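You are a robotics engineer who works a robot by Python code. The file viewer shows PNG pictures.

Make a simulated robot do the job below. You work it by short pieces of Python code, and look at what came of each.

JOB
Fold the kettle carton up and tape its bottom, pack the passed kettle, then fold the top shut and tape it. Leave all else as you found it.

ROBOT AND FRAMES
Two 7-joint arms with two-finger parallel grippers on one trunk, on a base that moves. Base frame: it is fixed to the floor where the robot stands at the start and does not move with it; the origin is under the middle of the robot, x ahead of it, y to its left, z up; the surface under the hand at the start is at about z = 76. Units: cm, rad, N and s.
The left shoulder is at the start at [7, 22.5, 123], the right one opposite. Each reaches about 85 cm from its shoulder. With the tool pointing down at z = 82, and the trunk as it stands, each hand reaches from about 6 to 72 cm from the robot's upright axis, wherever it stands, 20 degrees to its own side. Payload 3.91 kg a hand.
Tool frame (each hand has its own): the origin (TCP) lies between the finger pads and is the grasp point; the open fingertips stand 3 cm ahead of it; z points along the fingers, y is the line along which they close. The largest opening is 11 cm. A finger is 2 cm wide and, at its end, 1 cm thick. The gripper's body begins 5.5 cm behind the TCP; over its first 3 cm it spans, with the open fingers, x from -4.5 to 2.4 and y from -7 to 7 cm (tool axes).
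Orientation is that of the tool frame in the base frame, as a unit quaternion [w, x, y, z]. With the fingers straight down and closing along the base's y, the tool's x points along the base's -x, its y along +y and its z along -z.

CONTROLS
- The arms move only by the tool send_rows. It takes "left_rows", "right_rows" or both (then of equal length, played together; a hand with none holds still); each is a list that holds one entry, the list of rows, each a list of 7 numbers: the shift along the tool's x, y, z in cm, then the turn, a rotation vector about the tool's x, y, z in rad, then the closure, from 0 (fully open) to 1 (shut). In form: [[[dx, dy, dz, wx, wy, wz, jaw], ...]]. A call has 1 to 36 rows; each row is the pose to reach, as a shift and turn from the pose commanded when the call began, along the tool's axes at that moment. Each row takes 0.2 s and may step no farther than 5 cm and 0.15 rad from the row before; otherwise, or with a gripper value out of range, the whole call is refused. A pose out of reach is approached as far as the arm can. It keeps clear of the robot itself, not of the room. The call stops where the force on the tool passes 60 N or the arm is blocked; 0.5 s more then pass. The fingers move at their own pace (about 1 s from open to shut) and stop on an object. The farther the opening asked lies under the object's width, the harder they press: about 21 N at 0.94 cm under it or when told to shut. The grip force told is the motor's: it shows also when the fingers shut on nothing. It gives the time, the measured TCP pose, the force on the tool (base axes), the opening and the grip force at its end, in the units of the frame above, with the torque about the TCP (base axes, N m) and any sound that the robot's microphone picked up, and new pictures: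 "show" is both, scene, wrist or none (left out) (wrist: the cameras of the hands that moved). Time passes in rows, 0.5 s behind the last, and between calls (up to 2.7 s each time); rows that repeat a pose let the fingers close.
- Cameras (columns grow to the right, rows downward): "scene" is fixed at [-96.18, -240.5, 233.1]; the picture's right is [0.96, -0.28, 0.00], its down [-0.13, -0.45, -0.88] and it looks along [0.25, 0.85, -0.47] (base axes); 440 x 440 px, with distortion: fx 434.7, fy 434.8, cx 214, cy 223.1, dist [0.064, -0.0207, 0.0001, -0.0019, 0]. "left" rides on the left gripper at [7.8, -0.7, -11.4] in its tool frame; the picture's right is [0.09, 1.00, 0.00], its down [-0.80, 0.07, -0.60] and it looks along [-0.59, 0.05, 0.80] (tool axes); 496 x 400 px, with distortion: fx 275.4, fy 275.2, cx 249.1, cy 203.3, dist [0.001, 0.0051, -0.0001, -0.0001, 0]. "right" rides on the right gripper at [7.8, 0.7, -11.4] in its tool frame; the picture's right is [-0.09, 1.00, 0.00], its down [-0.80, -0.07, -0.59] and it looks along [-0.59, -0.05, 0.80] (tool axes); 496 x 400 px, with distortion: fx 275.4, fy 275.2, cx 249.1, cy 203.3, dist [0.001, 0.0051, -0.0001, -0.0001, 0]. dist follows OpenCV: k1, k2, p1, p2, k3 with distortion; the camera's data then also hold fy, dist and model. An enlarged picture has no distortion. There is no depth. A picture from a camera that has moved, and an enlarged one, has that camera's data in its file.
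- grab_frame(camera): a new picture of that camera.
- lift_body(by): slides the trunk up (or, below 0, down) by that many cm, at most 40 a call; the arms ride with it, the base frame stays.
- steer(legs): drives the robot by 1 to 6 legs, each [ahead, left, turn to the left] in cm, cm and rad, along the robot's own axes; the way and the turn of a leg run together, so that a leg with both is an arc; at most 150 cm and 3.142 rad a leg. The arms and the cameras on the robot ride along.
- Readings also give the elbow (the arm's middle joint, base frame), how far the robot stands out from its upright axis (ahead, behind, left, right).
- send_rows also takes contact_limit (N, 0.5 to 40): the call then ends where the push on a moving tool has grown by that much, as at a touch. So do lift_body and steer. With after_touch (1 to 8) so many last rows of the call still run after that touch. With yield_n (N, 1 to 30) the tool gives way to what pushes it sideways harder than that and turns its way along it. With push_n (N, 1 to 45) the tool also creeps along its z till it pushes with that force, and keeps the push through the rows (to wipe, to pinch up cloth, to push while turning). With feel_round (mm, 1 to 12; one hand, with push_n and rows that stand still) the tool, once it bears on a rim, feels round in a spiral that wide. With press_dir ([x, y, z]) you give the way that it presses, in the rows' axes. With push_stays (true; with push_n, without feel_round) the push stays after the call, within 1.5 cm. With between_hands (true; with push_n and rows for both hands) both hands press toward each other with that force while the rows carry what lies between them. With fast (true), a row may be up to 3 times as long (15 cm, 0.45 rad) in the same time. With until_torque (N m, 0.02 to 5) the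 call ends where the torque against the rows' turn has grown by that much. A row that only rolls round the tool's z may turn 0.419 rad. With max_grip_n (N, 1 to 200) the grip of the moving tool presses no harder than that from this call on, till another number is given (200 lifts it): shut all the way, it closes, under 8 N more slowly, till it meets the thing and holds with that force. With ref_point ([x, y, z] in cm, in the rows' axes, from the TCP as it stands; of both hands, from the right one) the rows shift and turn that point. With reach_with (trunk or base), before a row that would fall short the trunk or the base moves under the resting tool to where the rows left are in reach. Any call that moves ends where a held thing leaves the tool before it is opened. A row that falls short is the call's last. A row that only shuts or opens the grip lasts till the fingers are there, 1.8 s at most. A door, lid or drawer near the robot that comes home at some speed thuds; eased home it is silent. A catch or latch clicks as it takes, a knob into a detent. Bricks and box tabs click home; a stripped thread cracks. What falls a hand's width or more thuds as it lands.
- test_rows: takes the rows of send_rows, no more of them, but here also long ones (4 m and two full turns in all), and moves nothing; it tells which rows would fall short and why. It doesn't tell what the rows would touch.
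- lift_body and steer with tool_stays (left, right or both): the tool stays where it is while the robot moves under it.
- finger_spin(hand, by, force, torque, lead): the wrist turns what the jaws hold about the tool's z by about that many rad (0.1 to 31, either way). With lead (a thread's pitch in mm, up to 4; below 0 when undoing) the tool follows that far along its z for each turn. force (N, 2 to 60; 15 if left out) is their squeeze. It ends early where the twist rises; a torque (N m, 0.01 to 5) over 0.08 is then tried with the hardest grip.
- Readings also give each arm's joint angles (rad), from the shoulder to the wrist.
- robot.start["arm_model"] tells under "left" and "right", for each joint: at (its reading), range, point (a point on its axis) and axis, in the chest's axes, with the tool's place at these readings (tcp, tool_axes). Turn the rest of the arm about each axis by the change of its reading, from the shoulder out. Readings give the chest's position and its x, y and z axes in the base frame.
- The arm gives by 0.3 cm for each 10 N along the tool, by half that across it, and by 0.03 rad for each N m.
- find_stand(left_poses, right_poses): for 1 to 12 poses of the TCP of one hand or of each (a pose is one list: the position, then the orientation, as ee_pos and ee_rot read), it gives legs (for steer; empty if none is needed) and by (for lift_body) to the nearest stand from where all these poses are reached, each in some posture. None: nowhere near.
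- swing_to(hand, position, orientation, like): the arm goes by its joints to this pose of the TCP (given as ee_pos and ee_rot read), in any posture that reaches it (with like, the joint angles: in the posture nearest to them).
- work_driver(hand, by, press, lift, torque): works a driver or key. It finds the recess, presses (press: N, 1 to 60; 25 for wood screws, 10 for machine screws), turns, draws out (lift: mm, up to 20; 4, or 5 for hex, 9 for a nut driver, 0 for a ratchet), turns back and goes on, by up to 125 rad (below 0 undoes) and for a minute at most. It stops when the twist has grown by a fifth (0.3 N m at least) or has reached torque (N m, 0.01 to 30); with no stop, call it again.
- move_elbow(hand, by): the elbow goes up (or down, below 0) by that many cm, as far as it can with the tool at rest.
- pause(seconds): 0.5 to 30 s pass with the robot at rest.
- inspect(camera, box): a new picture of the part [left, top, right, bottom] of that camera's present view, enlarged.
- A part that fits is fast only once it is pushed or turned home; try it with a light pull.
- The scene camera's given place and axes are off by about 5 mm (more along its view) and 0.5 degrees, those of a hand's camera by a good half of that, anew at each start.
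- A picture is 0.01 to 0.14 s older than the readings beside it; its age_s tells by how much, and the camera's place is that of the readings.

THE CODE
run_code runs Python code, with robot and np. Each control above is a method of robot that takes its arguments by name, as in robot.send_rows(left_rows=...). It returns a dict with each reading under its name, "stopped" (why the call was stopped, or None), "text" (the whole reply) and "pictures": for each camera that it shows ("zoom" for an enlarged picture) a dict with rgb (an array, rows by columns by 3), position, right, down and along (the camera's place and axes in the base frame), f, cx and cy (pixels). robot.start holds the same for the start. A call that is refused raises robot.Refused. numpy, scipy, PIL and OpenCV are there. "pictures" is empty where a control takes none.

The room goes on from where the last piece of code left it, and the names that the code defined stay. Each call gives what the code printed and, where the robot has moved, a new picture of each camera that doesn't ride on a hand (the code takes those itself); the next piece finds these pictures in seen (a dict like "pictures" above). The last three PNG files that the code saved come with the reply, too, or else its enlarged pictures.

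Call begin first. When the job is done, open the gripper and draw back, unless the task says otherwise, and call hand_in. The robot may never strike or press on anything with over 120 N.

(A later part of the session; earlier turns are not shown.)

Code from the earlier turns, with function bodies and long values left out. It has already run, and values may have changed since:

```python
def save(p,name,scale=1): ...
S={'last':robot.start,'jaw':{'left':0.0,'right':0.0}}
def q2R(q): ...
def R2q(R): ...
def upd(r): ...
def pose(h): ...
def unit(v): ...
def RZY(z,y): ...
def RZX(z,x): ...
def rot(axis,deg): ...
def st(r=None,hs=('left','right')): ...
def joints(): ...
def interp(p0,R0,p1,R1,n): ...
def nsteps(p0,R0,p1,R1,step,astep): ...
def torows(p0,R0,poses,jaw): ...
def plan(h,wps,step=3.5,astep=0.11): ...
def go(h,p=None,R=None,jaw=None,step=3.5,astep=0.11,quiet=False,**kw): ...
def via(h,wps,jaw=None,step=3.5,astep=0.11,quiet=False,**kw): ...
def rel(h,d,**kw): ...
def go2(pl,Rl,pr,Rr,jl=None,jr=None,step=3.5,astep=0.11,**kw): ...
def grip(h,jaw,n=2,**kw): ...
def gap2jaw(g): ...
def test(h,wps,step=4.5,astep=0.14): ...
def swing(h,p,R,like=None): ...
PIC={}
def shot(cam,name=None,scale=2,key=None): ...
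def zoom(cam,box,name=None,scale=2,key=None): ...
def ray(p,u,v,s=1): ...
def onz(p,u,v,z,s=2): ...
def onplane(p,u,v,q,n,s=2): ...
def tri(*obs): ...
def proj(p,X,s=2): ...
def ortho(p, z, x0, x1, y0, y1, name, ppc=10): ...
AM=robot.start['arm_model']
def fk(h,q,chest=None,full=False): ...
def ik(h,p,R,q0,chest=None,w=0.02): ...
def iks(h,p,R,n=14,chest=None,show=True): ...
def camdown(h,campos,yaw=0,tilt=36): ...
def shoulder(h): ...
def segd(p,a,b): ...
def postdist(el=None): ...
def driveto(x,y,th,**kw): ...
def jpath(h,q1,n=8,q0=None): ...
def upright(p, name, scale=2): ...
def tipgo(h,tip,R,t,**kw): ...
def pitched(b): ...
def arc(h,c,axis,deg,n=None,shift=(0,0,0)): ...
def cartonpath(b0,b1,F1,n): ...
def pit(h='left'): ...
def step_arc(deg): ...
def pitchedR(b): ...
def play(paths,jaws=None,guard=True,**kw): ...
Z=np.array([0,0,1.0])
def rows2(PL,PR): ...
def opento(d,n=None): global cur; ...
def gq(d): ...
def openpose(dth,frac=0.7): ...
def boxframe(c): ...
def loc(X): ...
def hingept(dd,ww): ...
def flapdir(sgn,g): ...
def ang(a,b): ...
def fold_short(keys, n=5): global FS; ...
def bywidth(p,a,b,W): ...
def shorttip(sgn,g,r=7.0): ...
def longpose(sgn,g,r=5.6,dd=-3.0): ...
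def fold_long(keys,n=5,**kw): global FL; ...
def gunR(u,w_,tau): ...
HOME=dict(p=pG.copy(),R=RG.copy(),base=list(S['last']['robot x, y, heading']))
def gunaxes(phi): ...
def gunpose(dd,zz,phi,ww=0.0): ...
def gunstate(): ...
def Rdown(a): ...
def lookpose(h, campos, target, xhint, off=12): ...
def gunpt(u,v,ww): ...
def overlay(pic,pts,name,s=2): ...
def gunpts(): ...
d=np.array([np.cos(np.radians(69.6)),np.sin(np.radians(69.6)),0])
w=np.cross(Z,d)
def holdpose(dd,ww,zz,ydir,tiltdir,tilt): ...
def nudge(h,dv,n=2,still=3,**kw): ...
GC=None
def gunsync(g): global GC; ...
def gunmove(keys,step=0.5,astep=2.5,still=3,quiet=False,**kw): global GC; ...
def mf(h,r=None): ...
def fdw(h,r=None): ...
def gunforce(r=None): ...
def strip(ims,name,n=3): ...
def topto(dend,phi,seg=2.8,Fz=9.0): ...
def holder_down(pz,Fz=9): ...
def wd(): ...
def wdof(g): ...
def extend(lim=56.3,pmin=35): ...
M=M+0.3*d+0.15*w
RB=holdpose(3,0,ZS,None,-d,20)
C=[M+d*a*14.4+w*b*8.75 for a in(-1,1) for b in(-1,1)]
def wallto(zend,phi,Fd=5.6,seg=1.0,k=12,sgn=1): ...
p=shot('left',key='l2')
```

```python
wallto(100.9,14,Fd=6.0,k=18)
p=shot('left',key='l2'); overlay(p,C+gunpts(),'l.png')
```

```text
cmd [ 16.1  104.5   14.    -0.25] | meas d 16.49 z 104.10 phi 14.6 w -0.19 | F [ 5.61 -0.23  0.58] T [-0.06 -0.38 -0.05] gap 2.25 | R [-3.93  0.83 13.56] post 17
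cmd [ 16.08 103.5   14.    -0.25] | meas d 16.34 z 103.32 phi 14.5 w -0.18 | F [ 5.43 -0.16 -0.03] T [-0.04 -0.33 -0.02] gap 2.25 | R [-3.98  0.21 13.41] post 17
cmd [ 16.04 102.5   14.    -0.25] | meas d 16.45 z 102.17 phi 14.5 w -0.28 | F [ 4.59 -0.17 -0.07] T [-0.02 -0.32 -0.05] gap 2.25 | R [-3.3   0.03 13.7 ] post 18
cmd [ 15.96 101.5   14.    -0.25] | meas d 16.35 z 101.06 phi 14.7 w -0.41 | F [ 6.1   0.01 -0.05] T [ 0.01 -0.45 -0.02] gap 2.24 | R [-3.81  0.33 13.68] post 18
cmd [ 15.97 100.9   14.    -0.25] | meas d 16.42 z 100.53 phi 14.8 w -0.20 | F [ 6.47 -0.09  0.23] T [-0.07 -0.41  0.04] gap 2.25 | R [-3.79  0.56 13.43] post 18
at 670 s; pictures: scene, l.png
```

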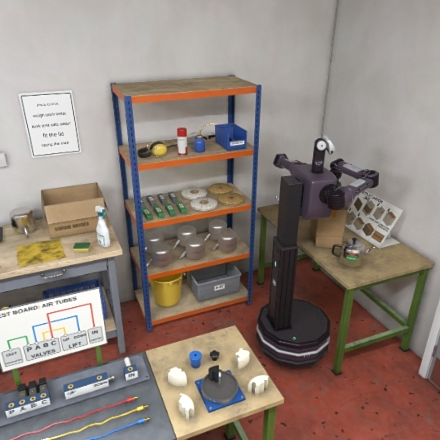

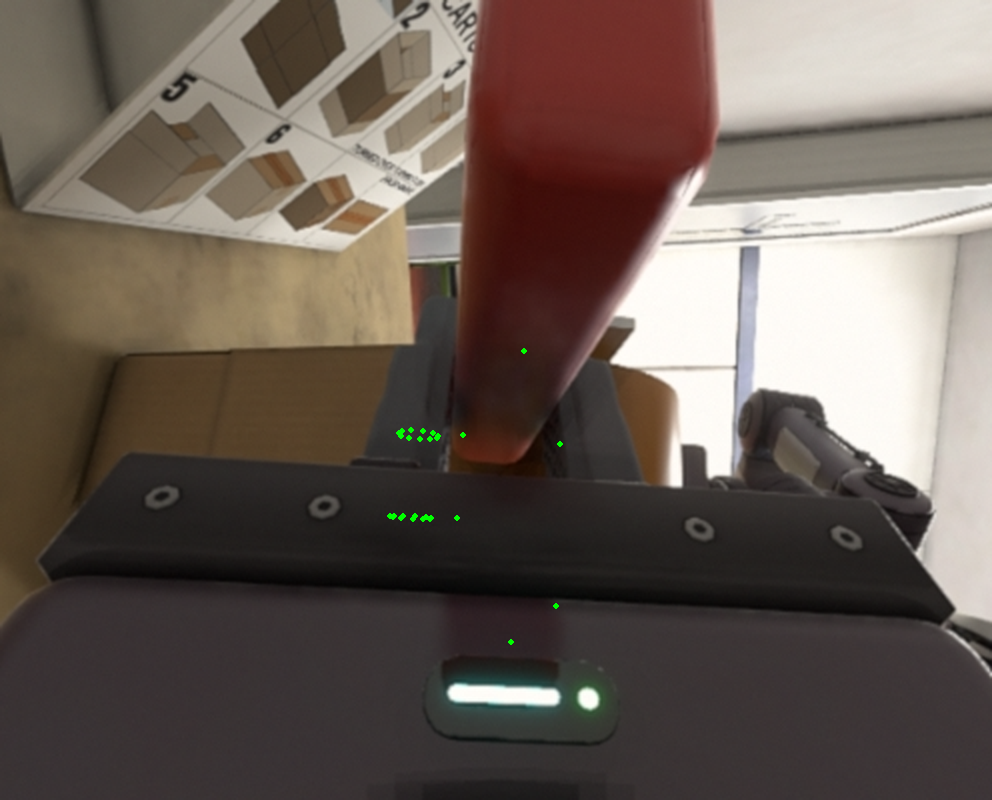

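```python
def snd(r=None):
    r=r or S['last']; return [l for l in r['text'].split('\n') if not any(l.startswith(k) for k in('t:','left_','right_','trunk travel','robot x','stands out','chest ','stops so far','left joints','right joints'))]
gunmove([(16.55,100.6,14)]); 
for ph in (22,30,37,42):
    F,T=gunmove([(16.55,100.2,ph)]); print(snd())
    if abs(F[0])>4.5 or postdist()<10: break
```

```text
cmd [ 16.55 100.6   14.    -0.25] | meas d 16.66 z 100.70 phi 13.8 w -0.12 | F [-0.    0.01 -0.09] T [-0.02  0.03 -0.01] gap 2.24 | R [-2.25  0.6  12.8 ] post 18
cmd [ 16.55 100.2   22.    -0.25] | meas d 16.42 z 100.19 phi 21.7 w -0.26 | F [ 0.03 -0.06 -0.14] T [-0.01  0.03 -0.01] gap 2.24 | R [-2.59  0.25 13.15] post 17
[]
cmd [ 16.55 100.2   30.    -0.25] | meas d 16.50 z 100.25 phi 29.8 w -0.26 | F [-0.15 -0.03 -0.44] T [-0.03 -0.02 -0.05] gap 2.23 | R [-2.18 -0.1  13.2 ] post 14
[]
cmd [ 16.55 100.2   37.    -0.25] | meas d 16.60 z 100.21 phi 36.9 w -0.30 | F [-0.07 -0.45 -0.14] T [-0.    0.01 -0.01] gap 2.22 | R [-2.46  0.13 13.08] post 13
[]
cmd [ 16.55 100.2   42.    -0.25] | meas d 16.43 z 100.09 phi 41.8 w -0.11 | F [-0.16 -0.19 -0.41] T [-0.03 -0.03  0.01] gap 2.22 | R [-2.3   0.41 13.35] post 12
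[]
at 678 s; pictures: scene
```

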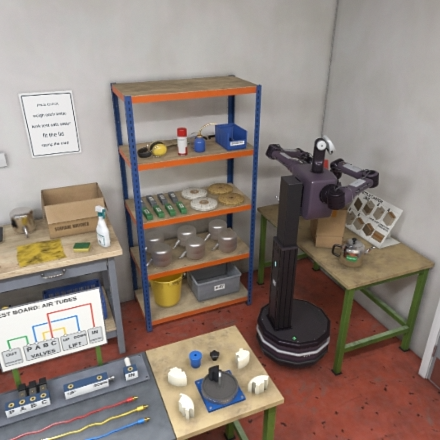

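```python
for ph in (45,48,51,54,57):
    F,T=gunmove([(16.5,100.1,ph)]); print(snd())
    if abs(F[0])>3.0 or abs(F[2])>3 or postdist()<9.5: break
p=shot('left',key='l2'); overlay(p,C+gunpts(),'l.png'); shot('right','r.png'); zoom('scene',[300,165,360,225],'z.png')
```

```text
cmd [ 16.5  100.1   45.    -0.25] | meas d 16.67 z 100.13 phi 45.1 w -0.14 | F [ 0.36  0.2  -0.46] T [-0.03 -0.1   0.  ] gap 2.22 | R [-2.51  0.39 13.44] post 12
[]
cmd [ 16.5  100.1   48.    -0.25] | meas d 16.67 z 100.05 phi 48.2 w -0.28 | F [ 1.04 -0.4  -0.46] T [-0.06 -0.22 -0.01] gap 2.22 | R [-2.27  0.45 13.53] post 11
[]
cmd [ 16.5  100.1   51.    -0.25] | meas d 16.71 z 100.02 phi 51.4 w -0.19 | F [ 2.99 -0.34 -0.23] T [-0.08 -0.39  0.02] gap 2.22 | R [-2.92  0.1  13.71] post 11
['heard: snap']
cmd [ 16.5  100.1   54.    -0.25] | meas d 17.00 z 100.23 phi 54.9 w -0.25 | F [5.37 0.19 1.55] T [-0.04 -0.47 -0.01] gap 2.23 | R [-3.62  0.13 13.51] post 11
[]
at 682 s; pictures: scene, l.png, r.png, z.png
```

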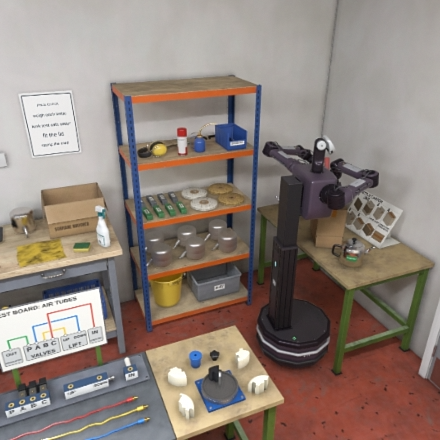

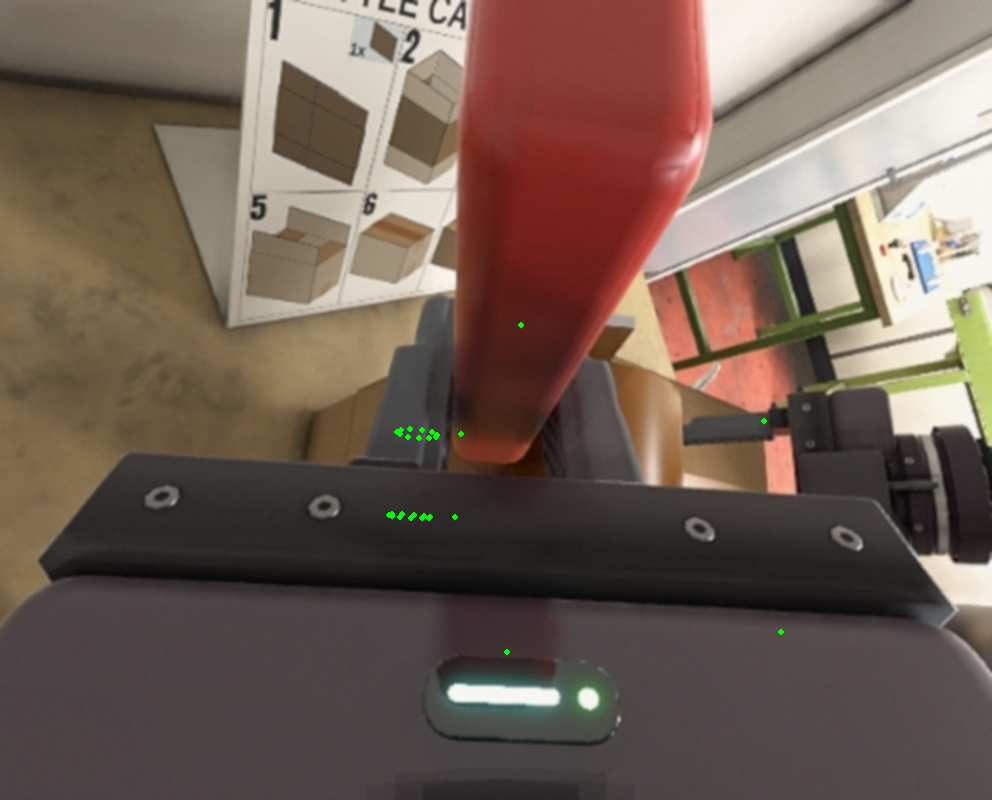

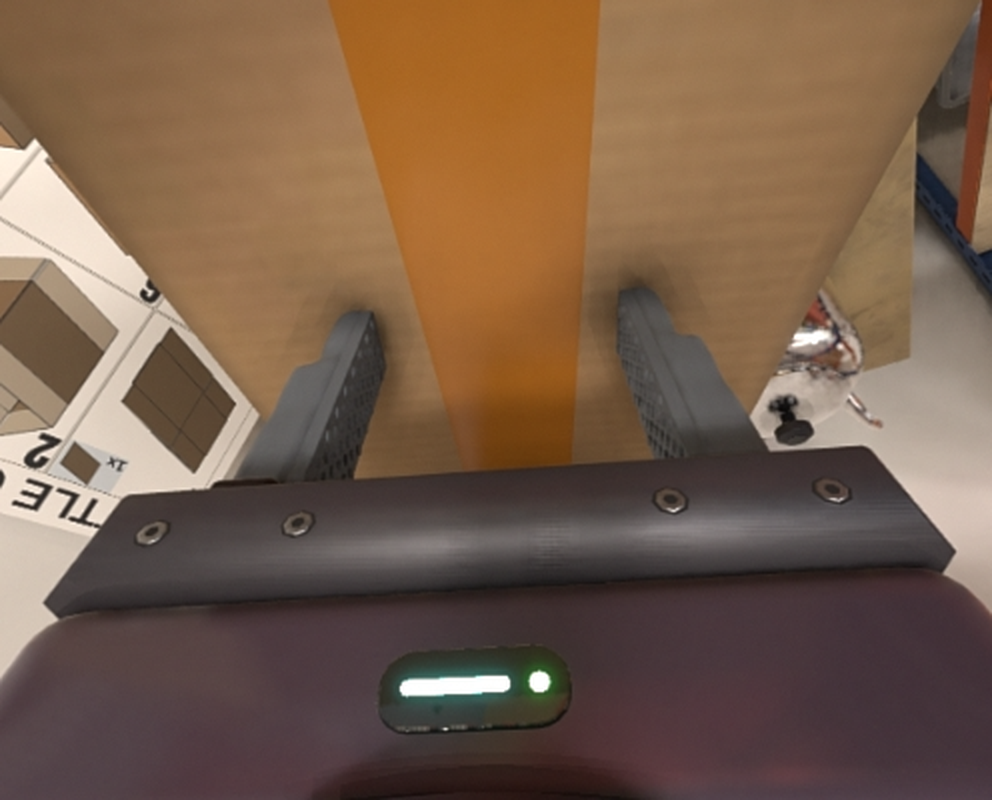

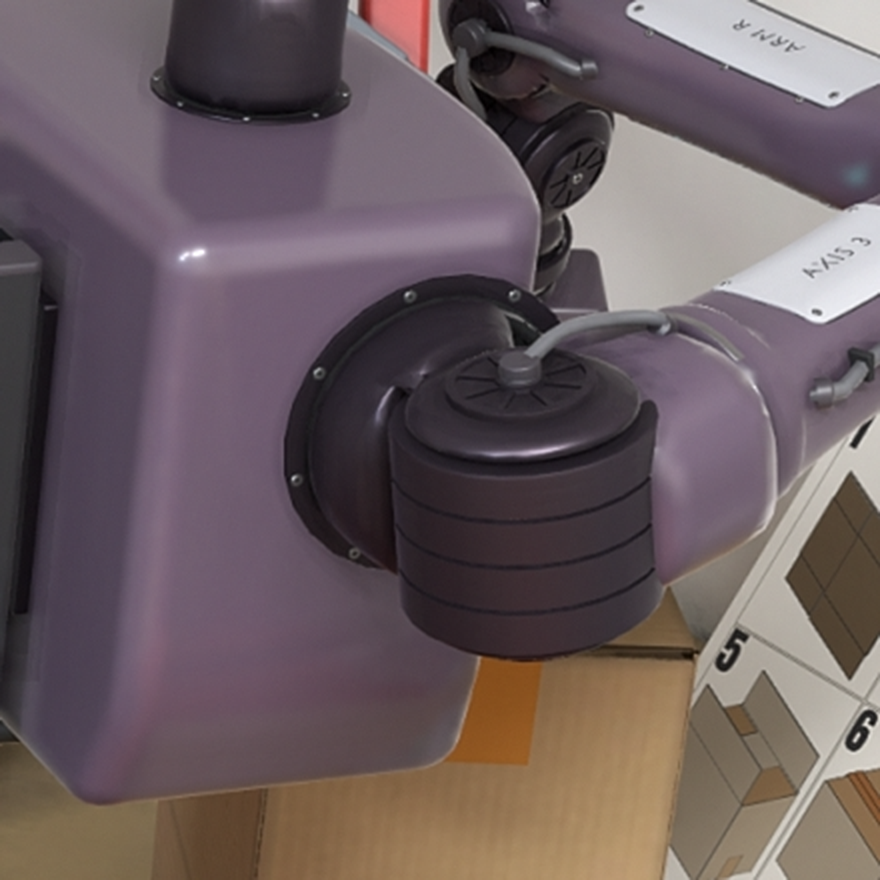

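```python
gunmove([(17.5,100.3,50)]); gunmove([(21,101,45)],still=5); print(snd())
gunmove([(22,111,30)],step=1.5)
p=shot('left','l.png',key='l2')
go('right',RB[0]+12*Z+2*d,RB[1]); shot('right','r.png')
```

```text
cmd [ 17.5  100.3   50.    -0.25] | meas d 17.39 z 100.26 phi 49.9 w -0.24 | F [ 0.07 -0.1  -0.41] T [-0.03 -0.06  0.03] gap 2.21 | R [-2.23  0.01 13.21] post 11
cmd [ 21.   101.    45.    -0.25] | meas d 21.04 z 101.03 phi 45.3 w -0.35 | F [ 0.23  0.01 -0.54] T [-0.02 -0.   -0.01] gap 2.21 | R [-2.19  0.12 12.99] post 14
[]
cmd [ 22.   111.    30.    -0.25] | meas d 22.03 z 110.92 phi 30.0 w -0.20 | F [ 0.64  0.   -0.23] T [-0.04  0.02 -0.01] gap 2.21 | R [-2.7   0.44 13.22] post 17
r p [60.0, 4.2, 114.92] z [ 0.11  0.32 -0.94] y [-0.94  0.35  0.01] F [0.0, -0.6, 0.0] T [0.02, 0.01, -0.01] gap 6.91 g 0.1
   right hand out of reach, approached as far as the arm can: row 3 (row 3: the arm would meet the robot's body; short by 3.1 cm and 0.0 rad) | right joints allow a turn about the tool's z of: [0.698, 0.0] | stops so far: 2
at 690 s; pictures: scene, l.png, r.png
```

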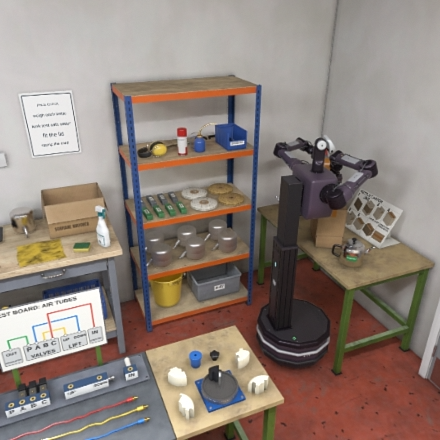

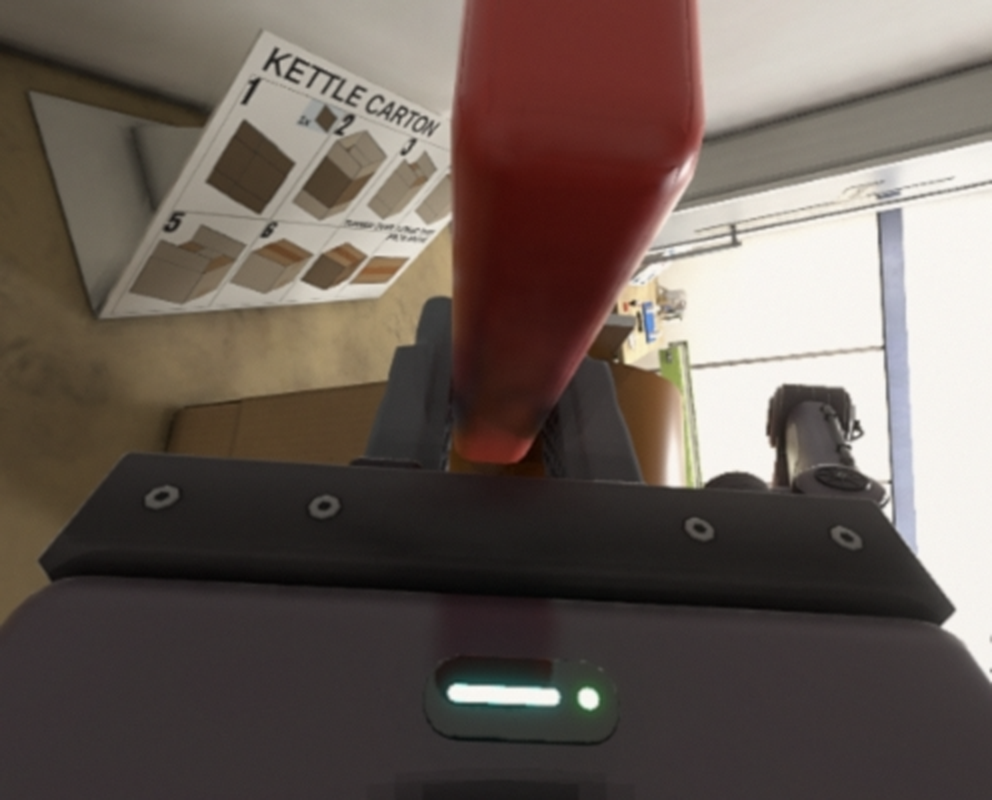

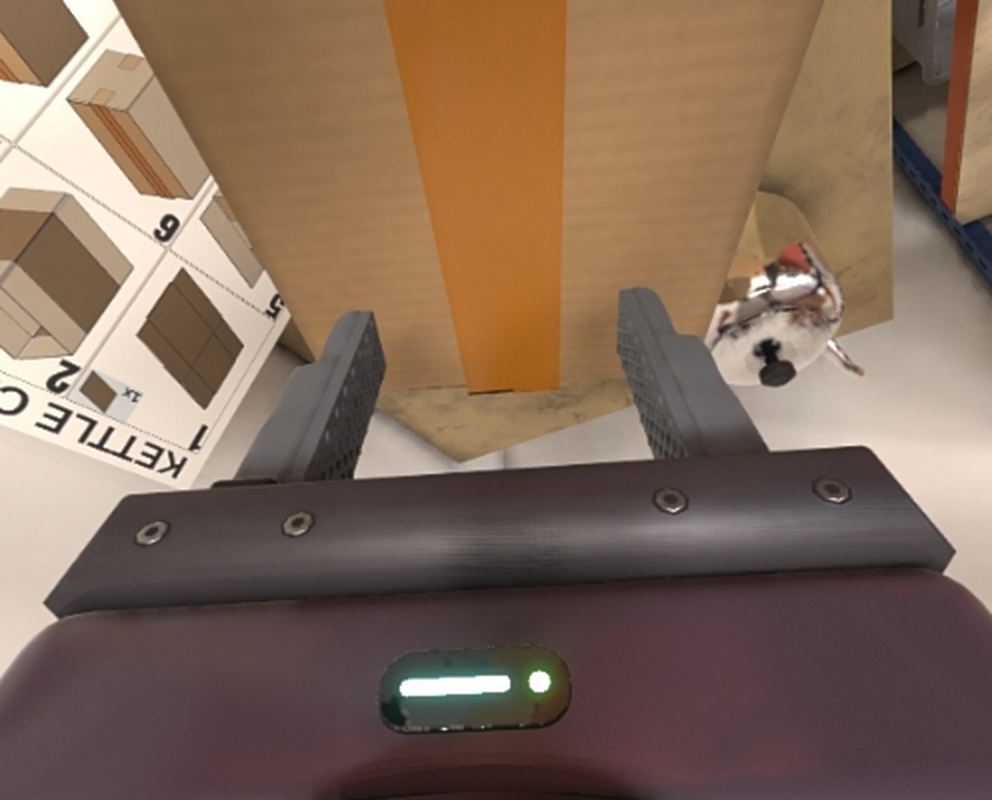

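```python
r=upd(robot.lift_body(by=11)); print(r['chest position'])
s=gunstate(); print(s)
go('left',*gunpose(19,118,25,11)); print(postdist())
p=shot('left','l.png',key='l2'); shot('right','r.png')
```

```text
[28.42, -20.32, 140.31]
[ 22.16  -0.21 121.87  29.88]
l p [60.37, 38.2, 129.49] z [ 0.54 -0.8  -0.26] y [-0.14 -0.4   0.91] F [-0.4, 0.0, -4.2] T [0.3, -0.1, 0.02] gap 2.21 g 20.9
   left joints allow a turn about the tool's z of: [3.142, -3.84] | stops so far: 2
12.598674533457876
at 696 s; pictures: scene, l.png, r.png
```

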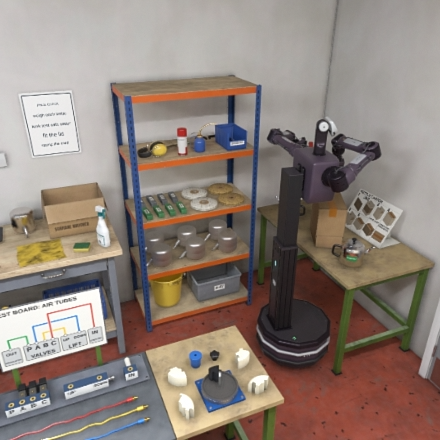

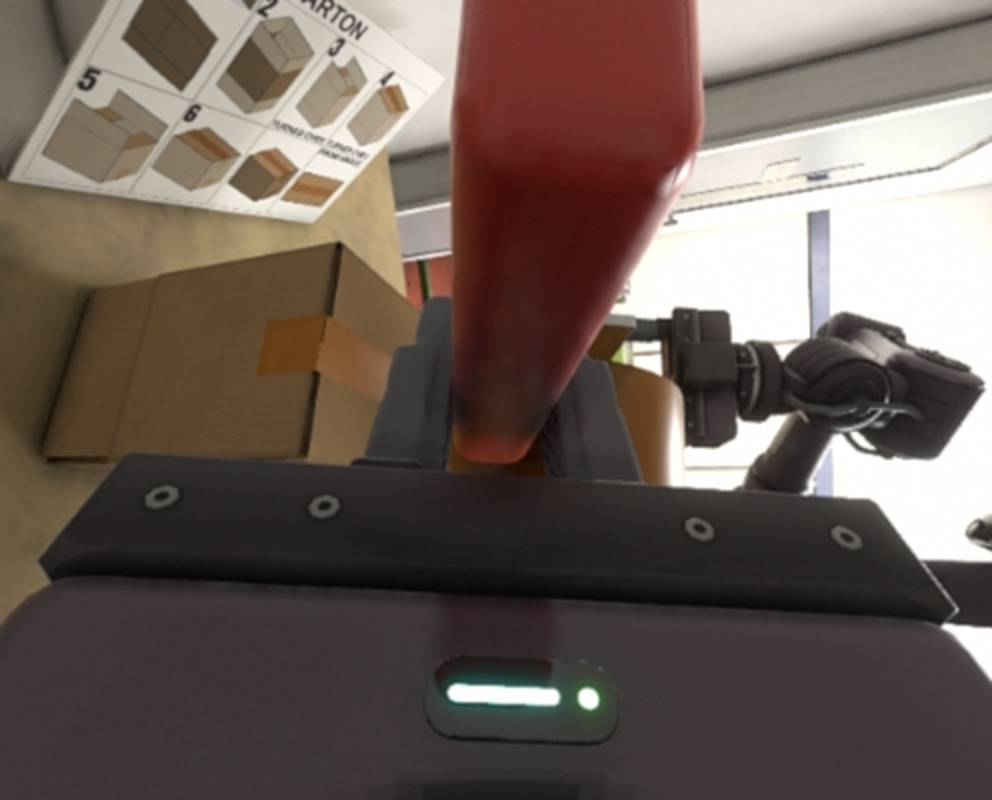

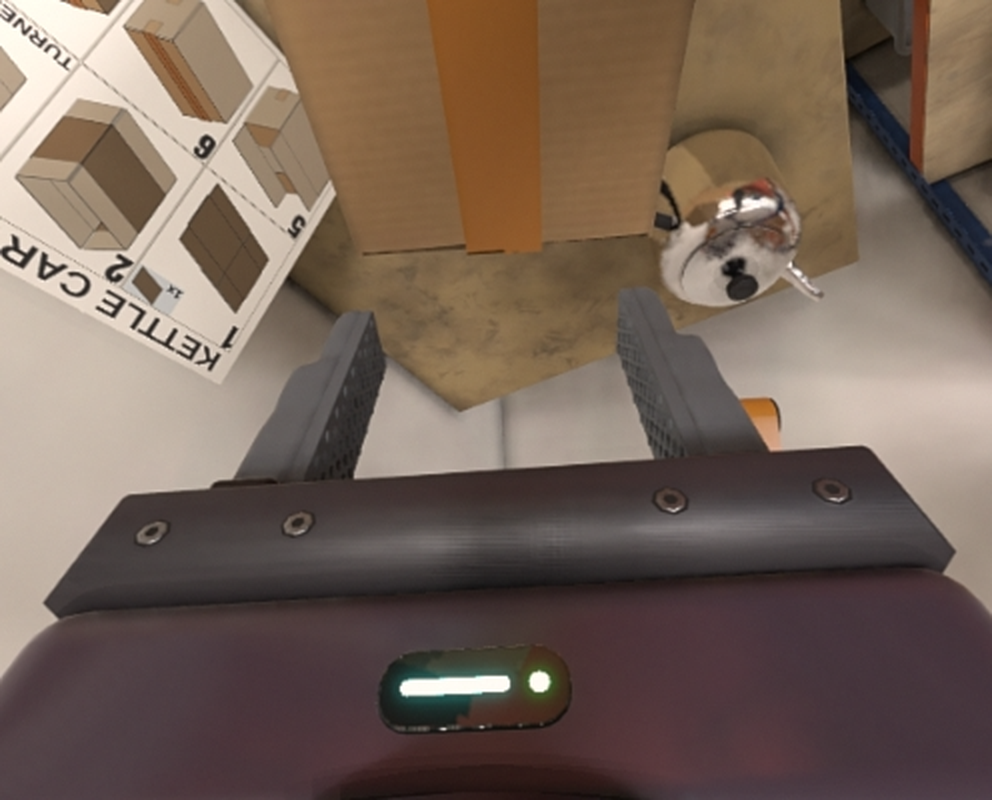

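```python
z=zoom('left',[110,120,210,220],'z.png',key='z1')
p=PIC['l2']
for uv in [(326,316),(314,370),(266,321),(258,375),(340,243),(160,274),(92,289)]:
    print(uv,loc(onplane(p,*uv,M+15.0*d,d)))
```

```text
(326, 316) [ 15.    -2.53 106.17]
(314, 370) [ 15.    2.  105.8]
(266, 321) [ 15.    -2.78 100.02]
(258, 375) [ 15.     2.01 100.21]
(340, 243) [ 15.    -9.05 106.48]
(160, 274) [15.   -9.3  85.62]
(92, 289) [15.   -9.   76.01]
at 696 s; pictures: z.png
```

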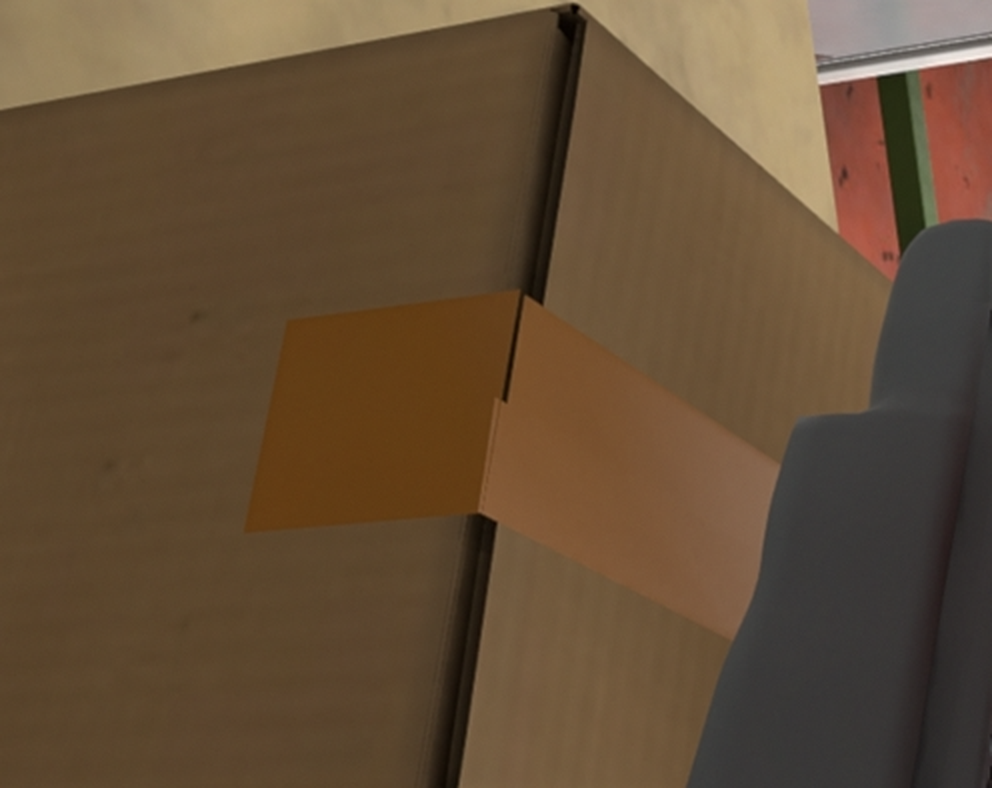

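```python
print(AM['left']['range'])
go('right',[60,-36,126],Rdown(-70))
test('left',[([68,36,122],HOME['R'])])
go('left',[68,36,122],HOME['R']); print(postdist(),S['last']['left_joint angles'],S['last']['left_elbow'])
p=shot('left','l.png',key='l2')
```

```text
[[-1.15192, 2.96706], [-0.40143, 2.56563], [-2.56563, 2.56563], [0.03491, 2.51327], [-1.46608, 1.46608], [-2.00713, 2.00713], [-3.00197, 3.00197]]
r p [59.83, -36.01, 125.98] z [ 0.  0. -1.] y [-0.94 -0.34 -0.  ] F [0.4, 0.0, 0.3] T [-0.03, -0.01, -0.01] gap 6.91 g 0.1
   right joints allow a turn about the tool's z of: [1.745, -4.189] | stops so far: 2
every row is in reach
l p [68.08, 36.23, 121.91] z [ 0.26 -0.56 -0.79] y [ 0.91  0.42 -0.  ] F [0.1, -0.1, -3.0] T [0.3, 0.23, -0.05] gap 2.18 g 21.1
   left joints allow a turn about the tool's z of: [5.061, -2.967] | stops so far: 2
23.316397663447066 [0.082, 1.873, -0.429, 1.215, -1.244, 1.059, 0.161] [38.3, 30.12, 148.7]
at 703 s; pictures: scene, l.png
```

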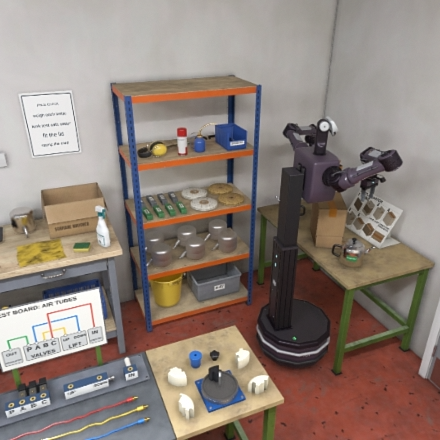

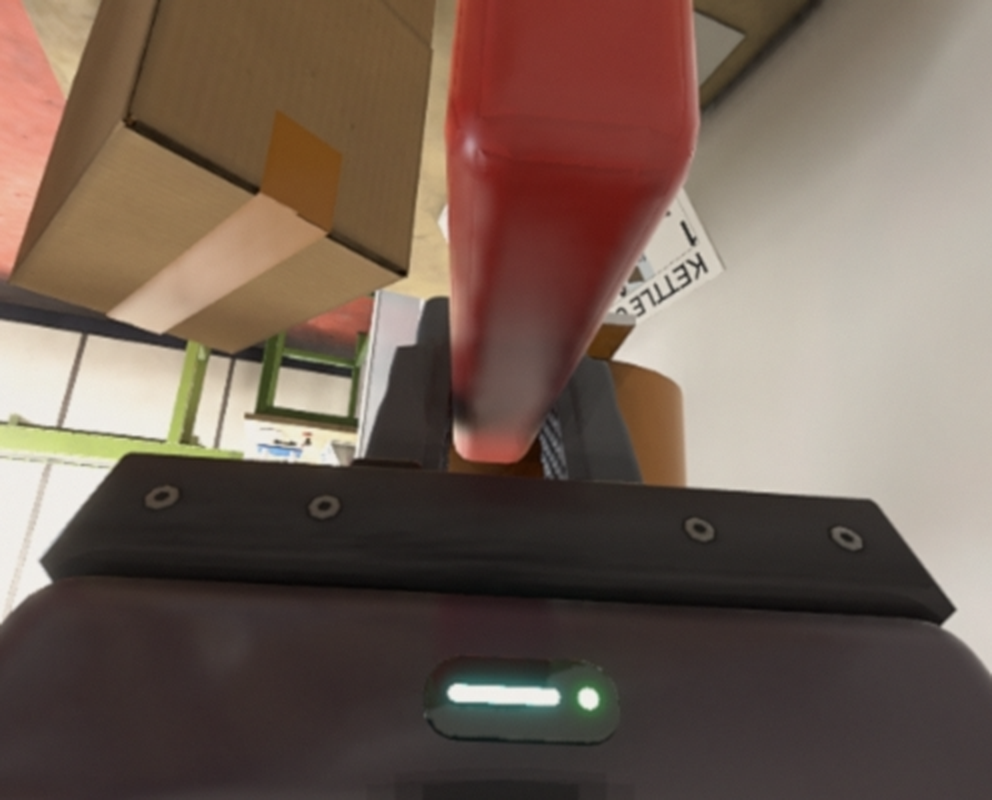

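```python
driveto(26.5,-8,-0.12); driveto(26,4,-0.25)
st(); print(S['last']['left_elbow'])
p=shot('left',key='l2'); overlay(p,[np.array([49.5,42,93.]),np.array([58,32,85.])]+C,'l.png')
p=shot('right',key='r2'); overlay(p,[np.array([58.4,-33.1,93.])]+C,'r.png')
```

```text
base [26.01, -7.79, -0.121] None post 23.5
base [26.3, 4.67, -0.248] None post 25.9
l p [77.35, 52.47, 121.73] z [ 0.14 -0.6  -0.79] y [ 0.97  0.22 -0.  ] F [0.5, 0.9, -4.0] T [0.34, 0.19, 0.0] gap 2.18 g 21.1
r p [54.65, -16.6, 125.9] z [ 0. -0. -1.] y [-0.99 -0.14  0.  ] F [-0.6, -0.9, 0.3] T [0.0, -0.01, -0.03] gap 6.91 g 0.1
   stops so far: 2
[47.07, 52.18, 148.86]
at 707 s; pictures: scene, l.png, r.png
```

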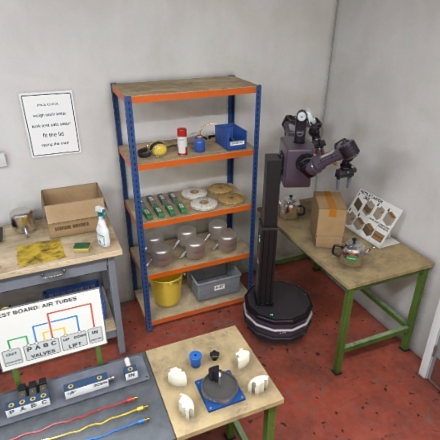

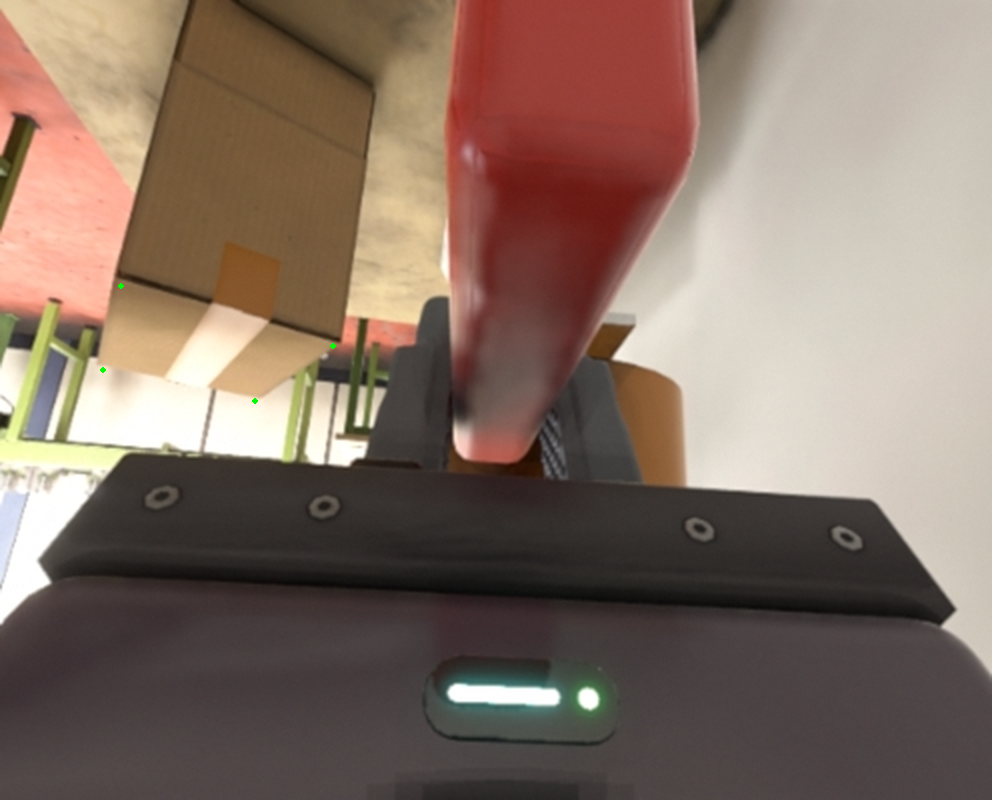

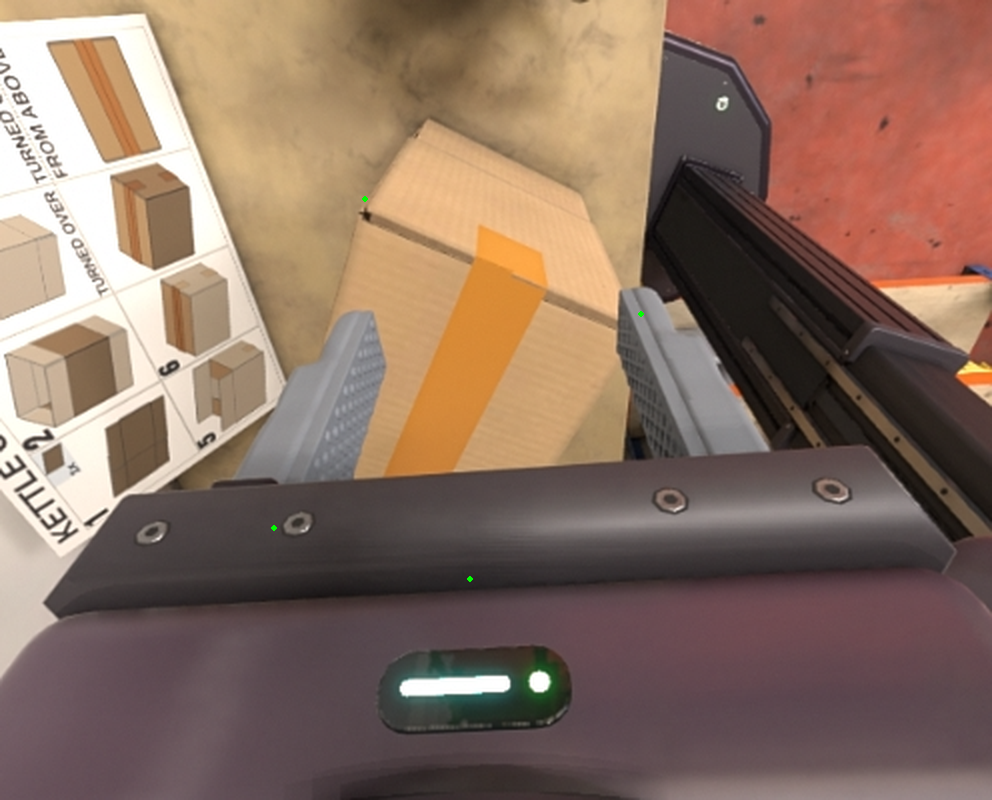

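```python
go('right',[52,-30,128],quiet=True)
go('left',HOME['p']+[0,0,34],HOME['R'],quiet=True)
r=upd(robot.lift_body(by=-15)); print(r['chest position'],pose('left')[0])
go('left',HOME['p']+[0,0,4],HOME['R'])
r=go('left',HOME['p']+[0,0,-0.3],HOME['R'],step=0.4,contact_limit=3); print(postdist())
shot('left','l.png')
```

```text
[26.69, 4.64, 125.62] [71.77 52.24 98.13]
l p [71.66, 52.39, 83.19] z [ 0.26 -0.56 -0.79] y [ 0.91  0.42 -0.  ] F [-0.1, 0.3, -2.8] T [0.26, 0.22, 0.0] gap 2.18 g 21.0
   left joints allow a turn about the tool's z of: [3.665, -2.443] | stops so far: 2
l p [71.87, 52.42, 79.3] z [ 0.26 -0.56 -0.79] y [ 0.91  0.42 -0.  ] F [-0.5, -0.2, -0.6] T [0.22, 0.17, -0.02] gap 2.18 g 21.0
  STOPPED: stopped in row 11 (left hand): the force on the tool changed by as much as was asked; the commanded pose now lies on the row's line, as far along as the tool got
   left joints allow a turn about the tool's z of: [3.84, -2.269] | stops so far: 2 | stopped in row 11 (left hand): the force on the tool changed by as much as was asked; the commanded pose now lies on the row's line, as far along as the tool got
25.827383789110257
at 719 s; pictures: scene, l.png
```

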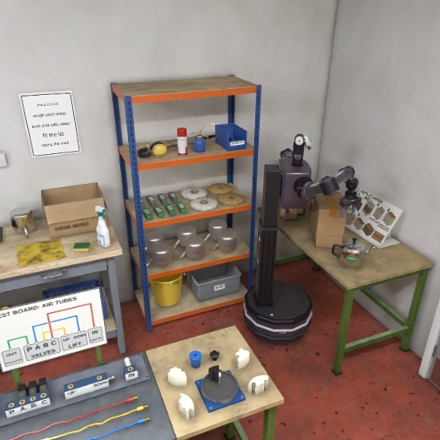

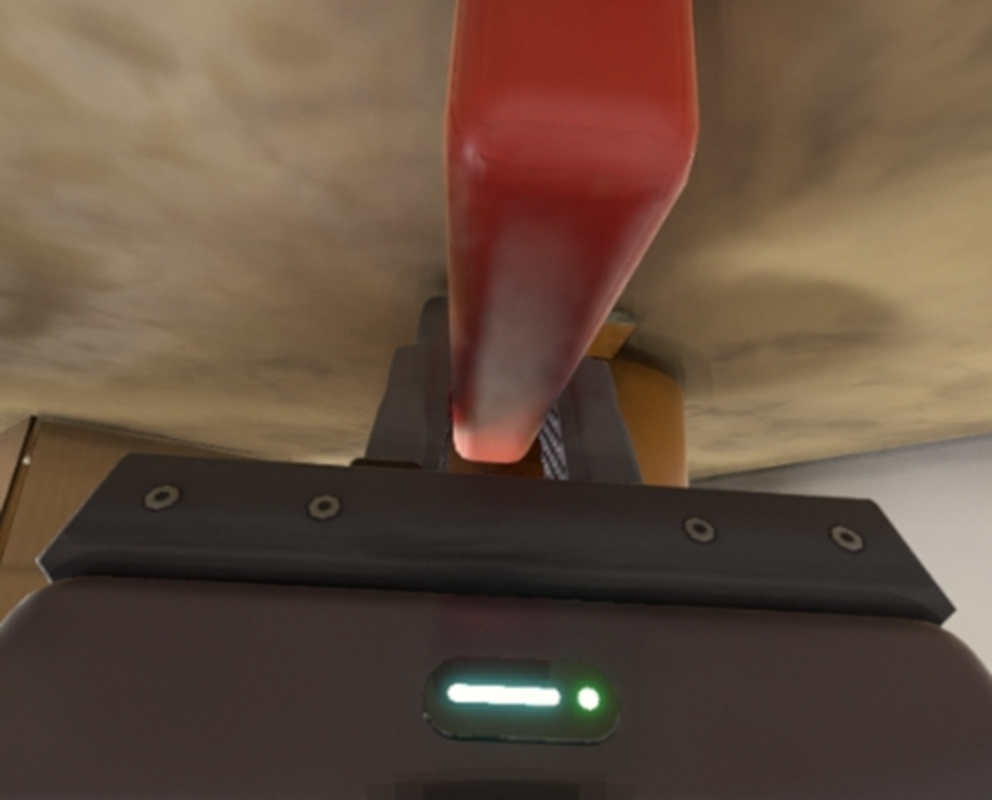

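```python
nudge('left',[0,0,-0.1]); st(hs=('left',))
grip('left',gap2jaw(4.6),n=4); print(snd())
p0,R0=pose('left'); go('left',p0-5*R0[:,2]+[0,0,2],step=1.5)
go('left',p0-8*R0[:,2]+[0,0,12],step=2.5)
shot('left','l0.png',key='gunA')
r=upd(robot.lift_body(by=12))
go('left',[72,46,112],RZX(-Z*np.cos(np.radians(-15))+np.array([0.42,-0.91,0])*np.sin(np.radians(-15)),[-0.42,0.91,0]))
p=shot('left',key='gunB'); overlay(p,[np.array([70.3,55.2,78.]),np.array([77.9,45.15,82.]),np.array([49.5,42,93.])],'l.png')
```

```text
l p [71.87, 52.42, 79.3] z [ 0.26 -0.56 -0.78] y [0.91 0.42 0.  ] F [1.4, -0.3, 1.3] T [0.15, 0.17, 0.0] gap 2.18 g 21.3
   left joints allow a turn about the tool's z of: [3.84, -2.269] | stops so far: 2
l p [71.77, 52.43, 79.19] z [ 0.26 -0.56 -0.79] y [ 0.91  0.42 -0.  ] F [-0.1, -0.1, -0.1] T [0.04, -0.02, -0.02] gap 4.62 g 0.0
   left joints allow a turn about the tool's z of: [3.84, -2.094] | stops so far: 2
[]
l p [70.62, 55.15, 85.03] z [ 0.26 -0.56 -0.79] y [ 0.91  0.42 -0.  ] F [-0.3, -0.4, 0.2] T [0.0, -0.02, 0.03] gap 4.62 g 0.0
   left joints allow a turn about the tool's z of: [3.84, -2.618] | stops so far: 2
l p [69.52, 56.78, 97.47] z [ 0.26 -0.56 -0.79] y [0.91 0.42 0.  ] F [0.1, 0.4, 0.5] T [0.04, -0.01, -0.01] gap 4.62 g 0.0
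   left joints allow a turn about the tool's z of: [4.712, -2.967] | stops so far: 2
l p [71.97, 46.0, 112.18] z [-0.11  0.23 -0.97] y [ 0.91  0.42 -0.  ] F [-0.1, 0.8, 0.9] T [-0.02, -0.01, 0.02] gap 4.62 g 0.0
   left joints allow a turn about the tool's z of: [4.189, -1.92] | stops so far: 2
at 733 s; pictures: scene, l0.png, l.png
```

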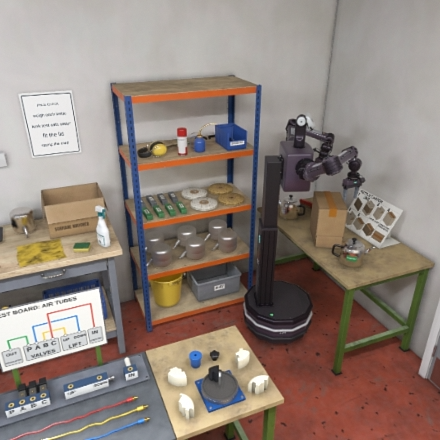

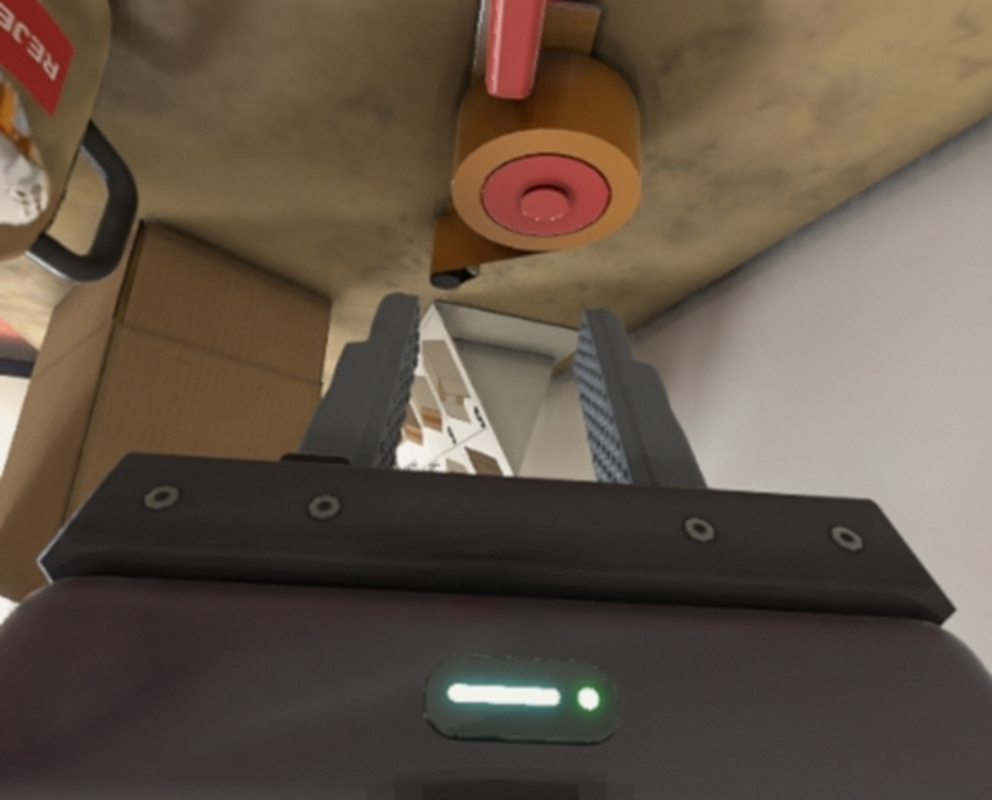

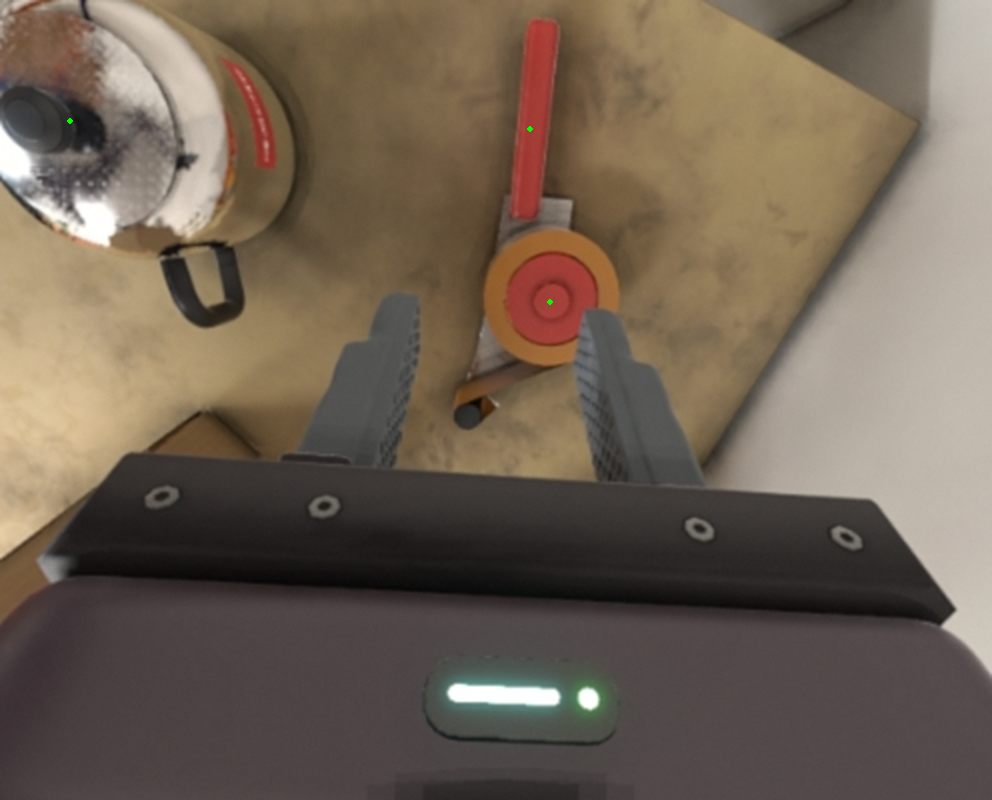

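```python
print(list(PIC.keys()))
p=PIC['gunB']; print('bench corner',onz(p,918,124,76),'knob',onz(p,25,121,93),'handle end',onz(p,543,20,78.2),'hub',onz(p,551,301,82.5))
p=PIC['r2']; print([loc(onz(p,*uv,106.4)) for uv in [(363,214),(618,327),(474,262),(546,291)]])
p=PIC['l2']; print([loc(onz(p,*uv,106.4)) for uv in [(118,277),(338,340),(101,362),(253,396)]])
AL=np.radians(30)
def sq(sgn,c,th,gap,HL=14.9):
    out=d*sgn; t=np.radians(th); up=Z*np.cos(t)+w*np.sin(t)
    zt=-up*np.cos(AL)-out*np.sin(AL); R=RZX(zt,out*np.cos(AL)-up*np.sin(AL))
    cc=np.array([M[0],M[1],0])+d*c[0]+w*c[1]+Z*c[2]
    return cc+out*(HL+gap)-R@np.array([-1,0,3.]),R
print(S['last']['chest position'])
for c,th in [((0,-3,96.4),-45),((2,3,101),0),((4,10,88),45),((4,6,88),-40),((2,4,98),5),((0,3,90),50)]:
    print('--',c,th)
    for h,sg in(('left',1),('right',-1)):
        o=iks(h,*sq(sg,c,th,0),n=8,show=False)
        print(h,[(np.round(q,2).tolist(),round(m,2)) for q,m,e in o[:1]],[e for q,m,e in o[:1]])
```

```text
['L1', 'R1', 'L2', 'R2', 'S1', 'Z1', 'Z2', 'L3', 'Z3', 'G1', 'G2', 'L4', 'G3', 'L5', 'G4', 'L6', 'zoom', 'K1', 'C1', 'E1', 'E2', 'F1', 'F2', 'F2b', 'F2c', 'F2d', 'left', 'E3', 'E4', 'E5', 'S2', 'E6', 'E7', 'T1', 'T2', 'T3', 'T4', 'T5', 'right', 'T6', 'T7', 'T8', 'O1', 'O2', 'V1', 'V2', 'V3', 'FS1', 'FS2', 'FL1', 'FL2', 'FL3', 'H1', 'H2', 'H3', 'H4', 'H5', 'W1', 'W1z', 'W2', 'W3', 'W4', 'r1', 'z1', 'r2', 'l2', 'gunA', 'gunB']
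bench corner [97.3  71.36 76.  ] knob [47.58 40.9  93.  ] handle end [67.51 61.67 78.2 ] hub [77.82 45.31 82.5 ]
[array([-13.59,  -8.66, 106.4 ]), array([-13.06,   7.9 , 106.4 ]), array([-13.44,  -2.  , 106.4 ]), array([-13.46,   2.66, 106.4 ])]
[array([ 16.02,   9.06, 106.4 ]), array([ 16.14,  -8.54, 106.4 ]), array([-10.73,   9.05, 106.4 ]), array([-11.77,  -7.78, 106.4 ])]
[26.77, 4.42, 137.89]
-- (0, -3, 96.4) -45
left [([1.54, 0.54, -2.36, 1.24, -1.13, 1.09, 0.68], np.float64(0.2))] [array([ 67.74,  32.17, 135.66])]
right [([1.33, 0.76, -1.94, 1.55, -1.03, 0.75, 1.1], np.float64(0.44))] [array([ 44.37, -43.05, 131.81])]
-- (2, 3, 101) 0
left [([0.74, 1.5, -1.15, 2.18, -1.01, 0.19, 0.5], np.float64(0.34))] [array([ 49.05,  52.91, 135.54])]
right [([0.75, 1.21, -1.27, 2.41, -0.93, -0.3, 1.02], np.float64(0.1))] [array([ 29.55, -47.59, 129.36])]
-- (4, 10, 88) 45
left [([-0.16, 1.46, -1.36, 1.95, 0.54, 0.21, -0.41], np.float64(0.57))] [array([ 45.58,  53.58, 132.68])]
right [([-0.32, 0.88, -1.38, 2.03, 0.81, -0.23, -0.87], np.float64(0.48))] [array([ 16.26, -38.53, 118.3 ])]
-- (4, 6, 88) -40
left [([1.24, 0.83, -2.11, 1.35, -1.14, 0.71, 0.52], np.float64(0.32))] [array([ 63.26,  40.13, 129.87])]
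right [([0.98, 0.76, -1.81, 1.66, -0.88, 0.38, 1.1], np.float64(0.58))] [array([ 41.34, -42.17, 124.85])]
-- (2, 4, 98) 5
left [([0.3, 1.55, -0.87, 2.19, -0.81, 0.11, 0.39], np.float64(0.32))] [array([ 47.85,  53.36, 136.06])]
right [([0.33, 1.19, -1.02, 2.4, -0.82, -0.48, 0.76], np.float64(0.11))] [array([ 25.94, -46.52, 126.35])]
-- (0, 3, 90) 50
left [([-0.08, 1.38, -1.26, 2.0, 0.44, 0.1, -0.46], np.float64(0.52))] [array([ 45.83,  52.95, 130.16])]
right [([-0.05, 1.05, -1.52, 2.07, 0.81, -0.24, -0.7], np.float64(0.44))] [array([ 20.78, -42.91, 121.31])]
at 733 s; pictures: none, as the robot has not moved
```

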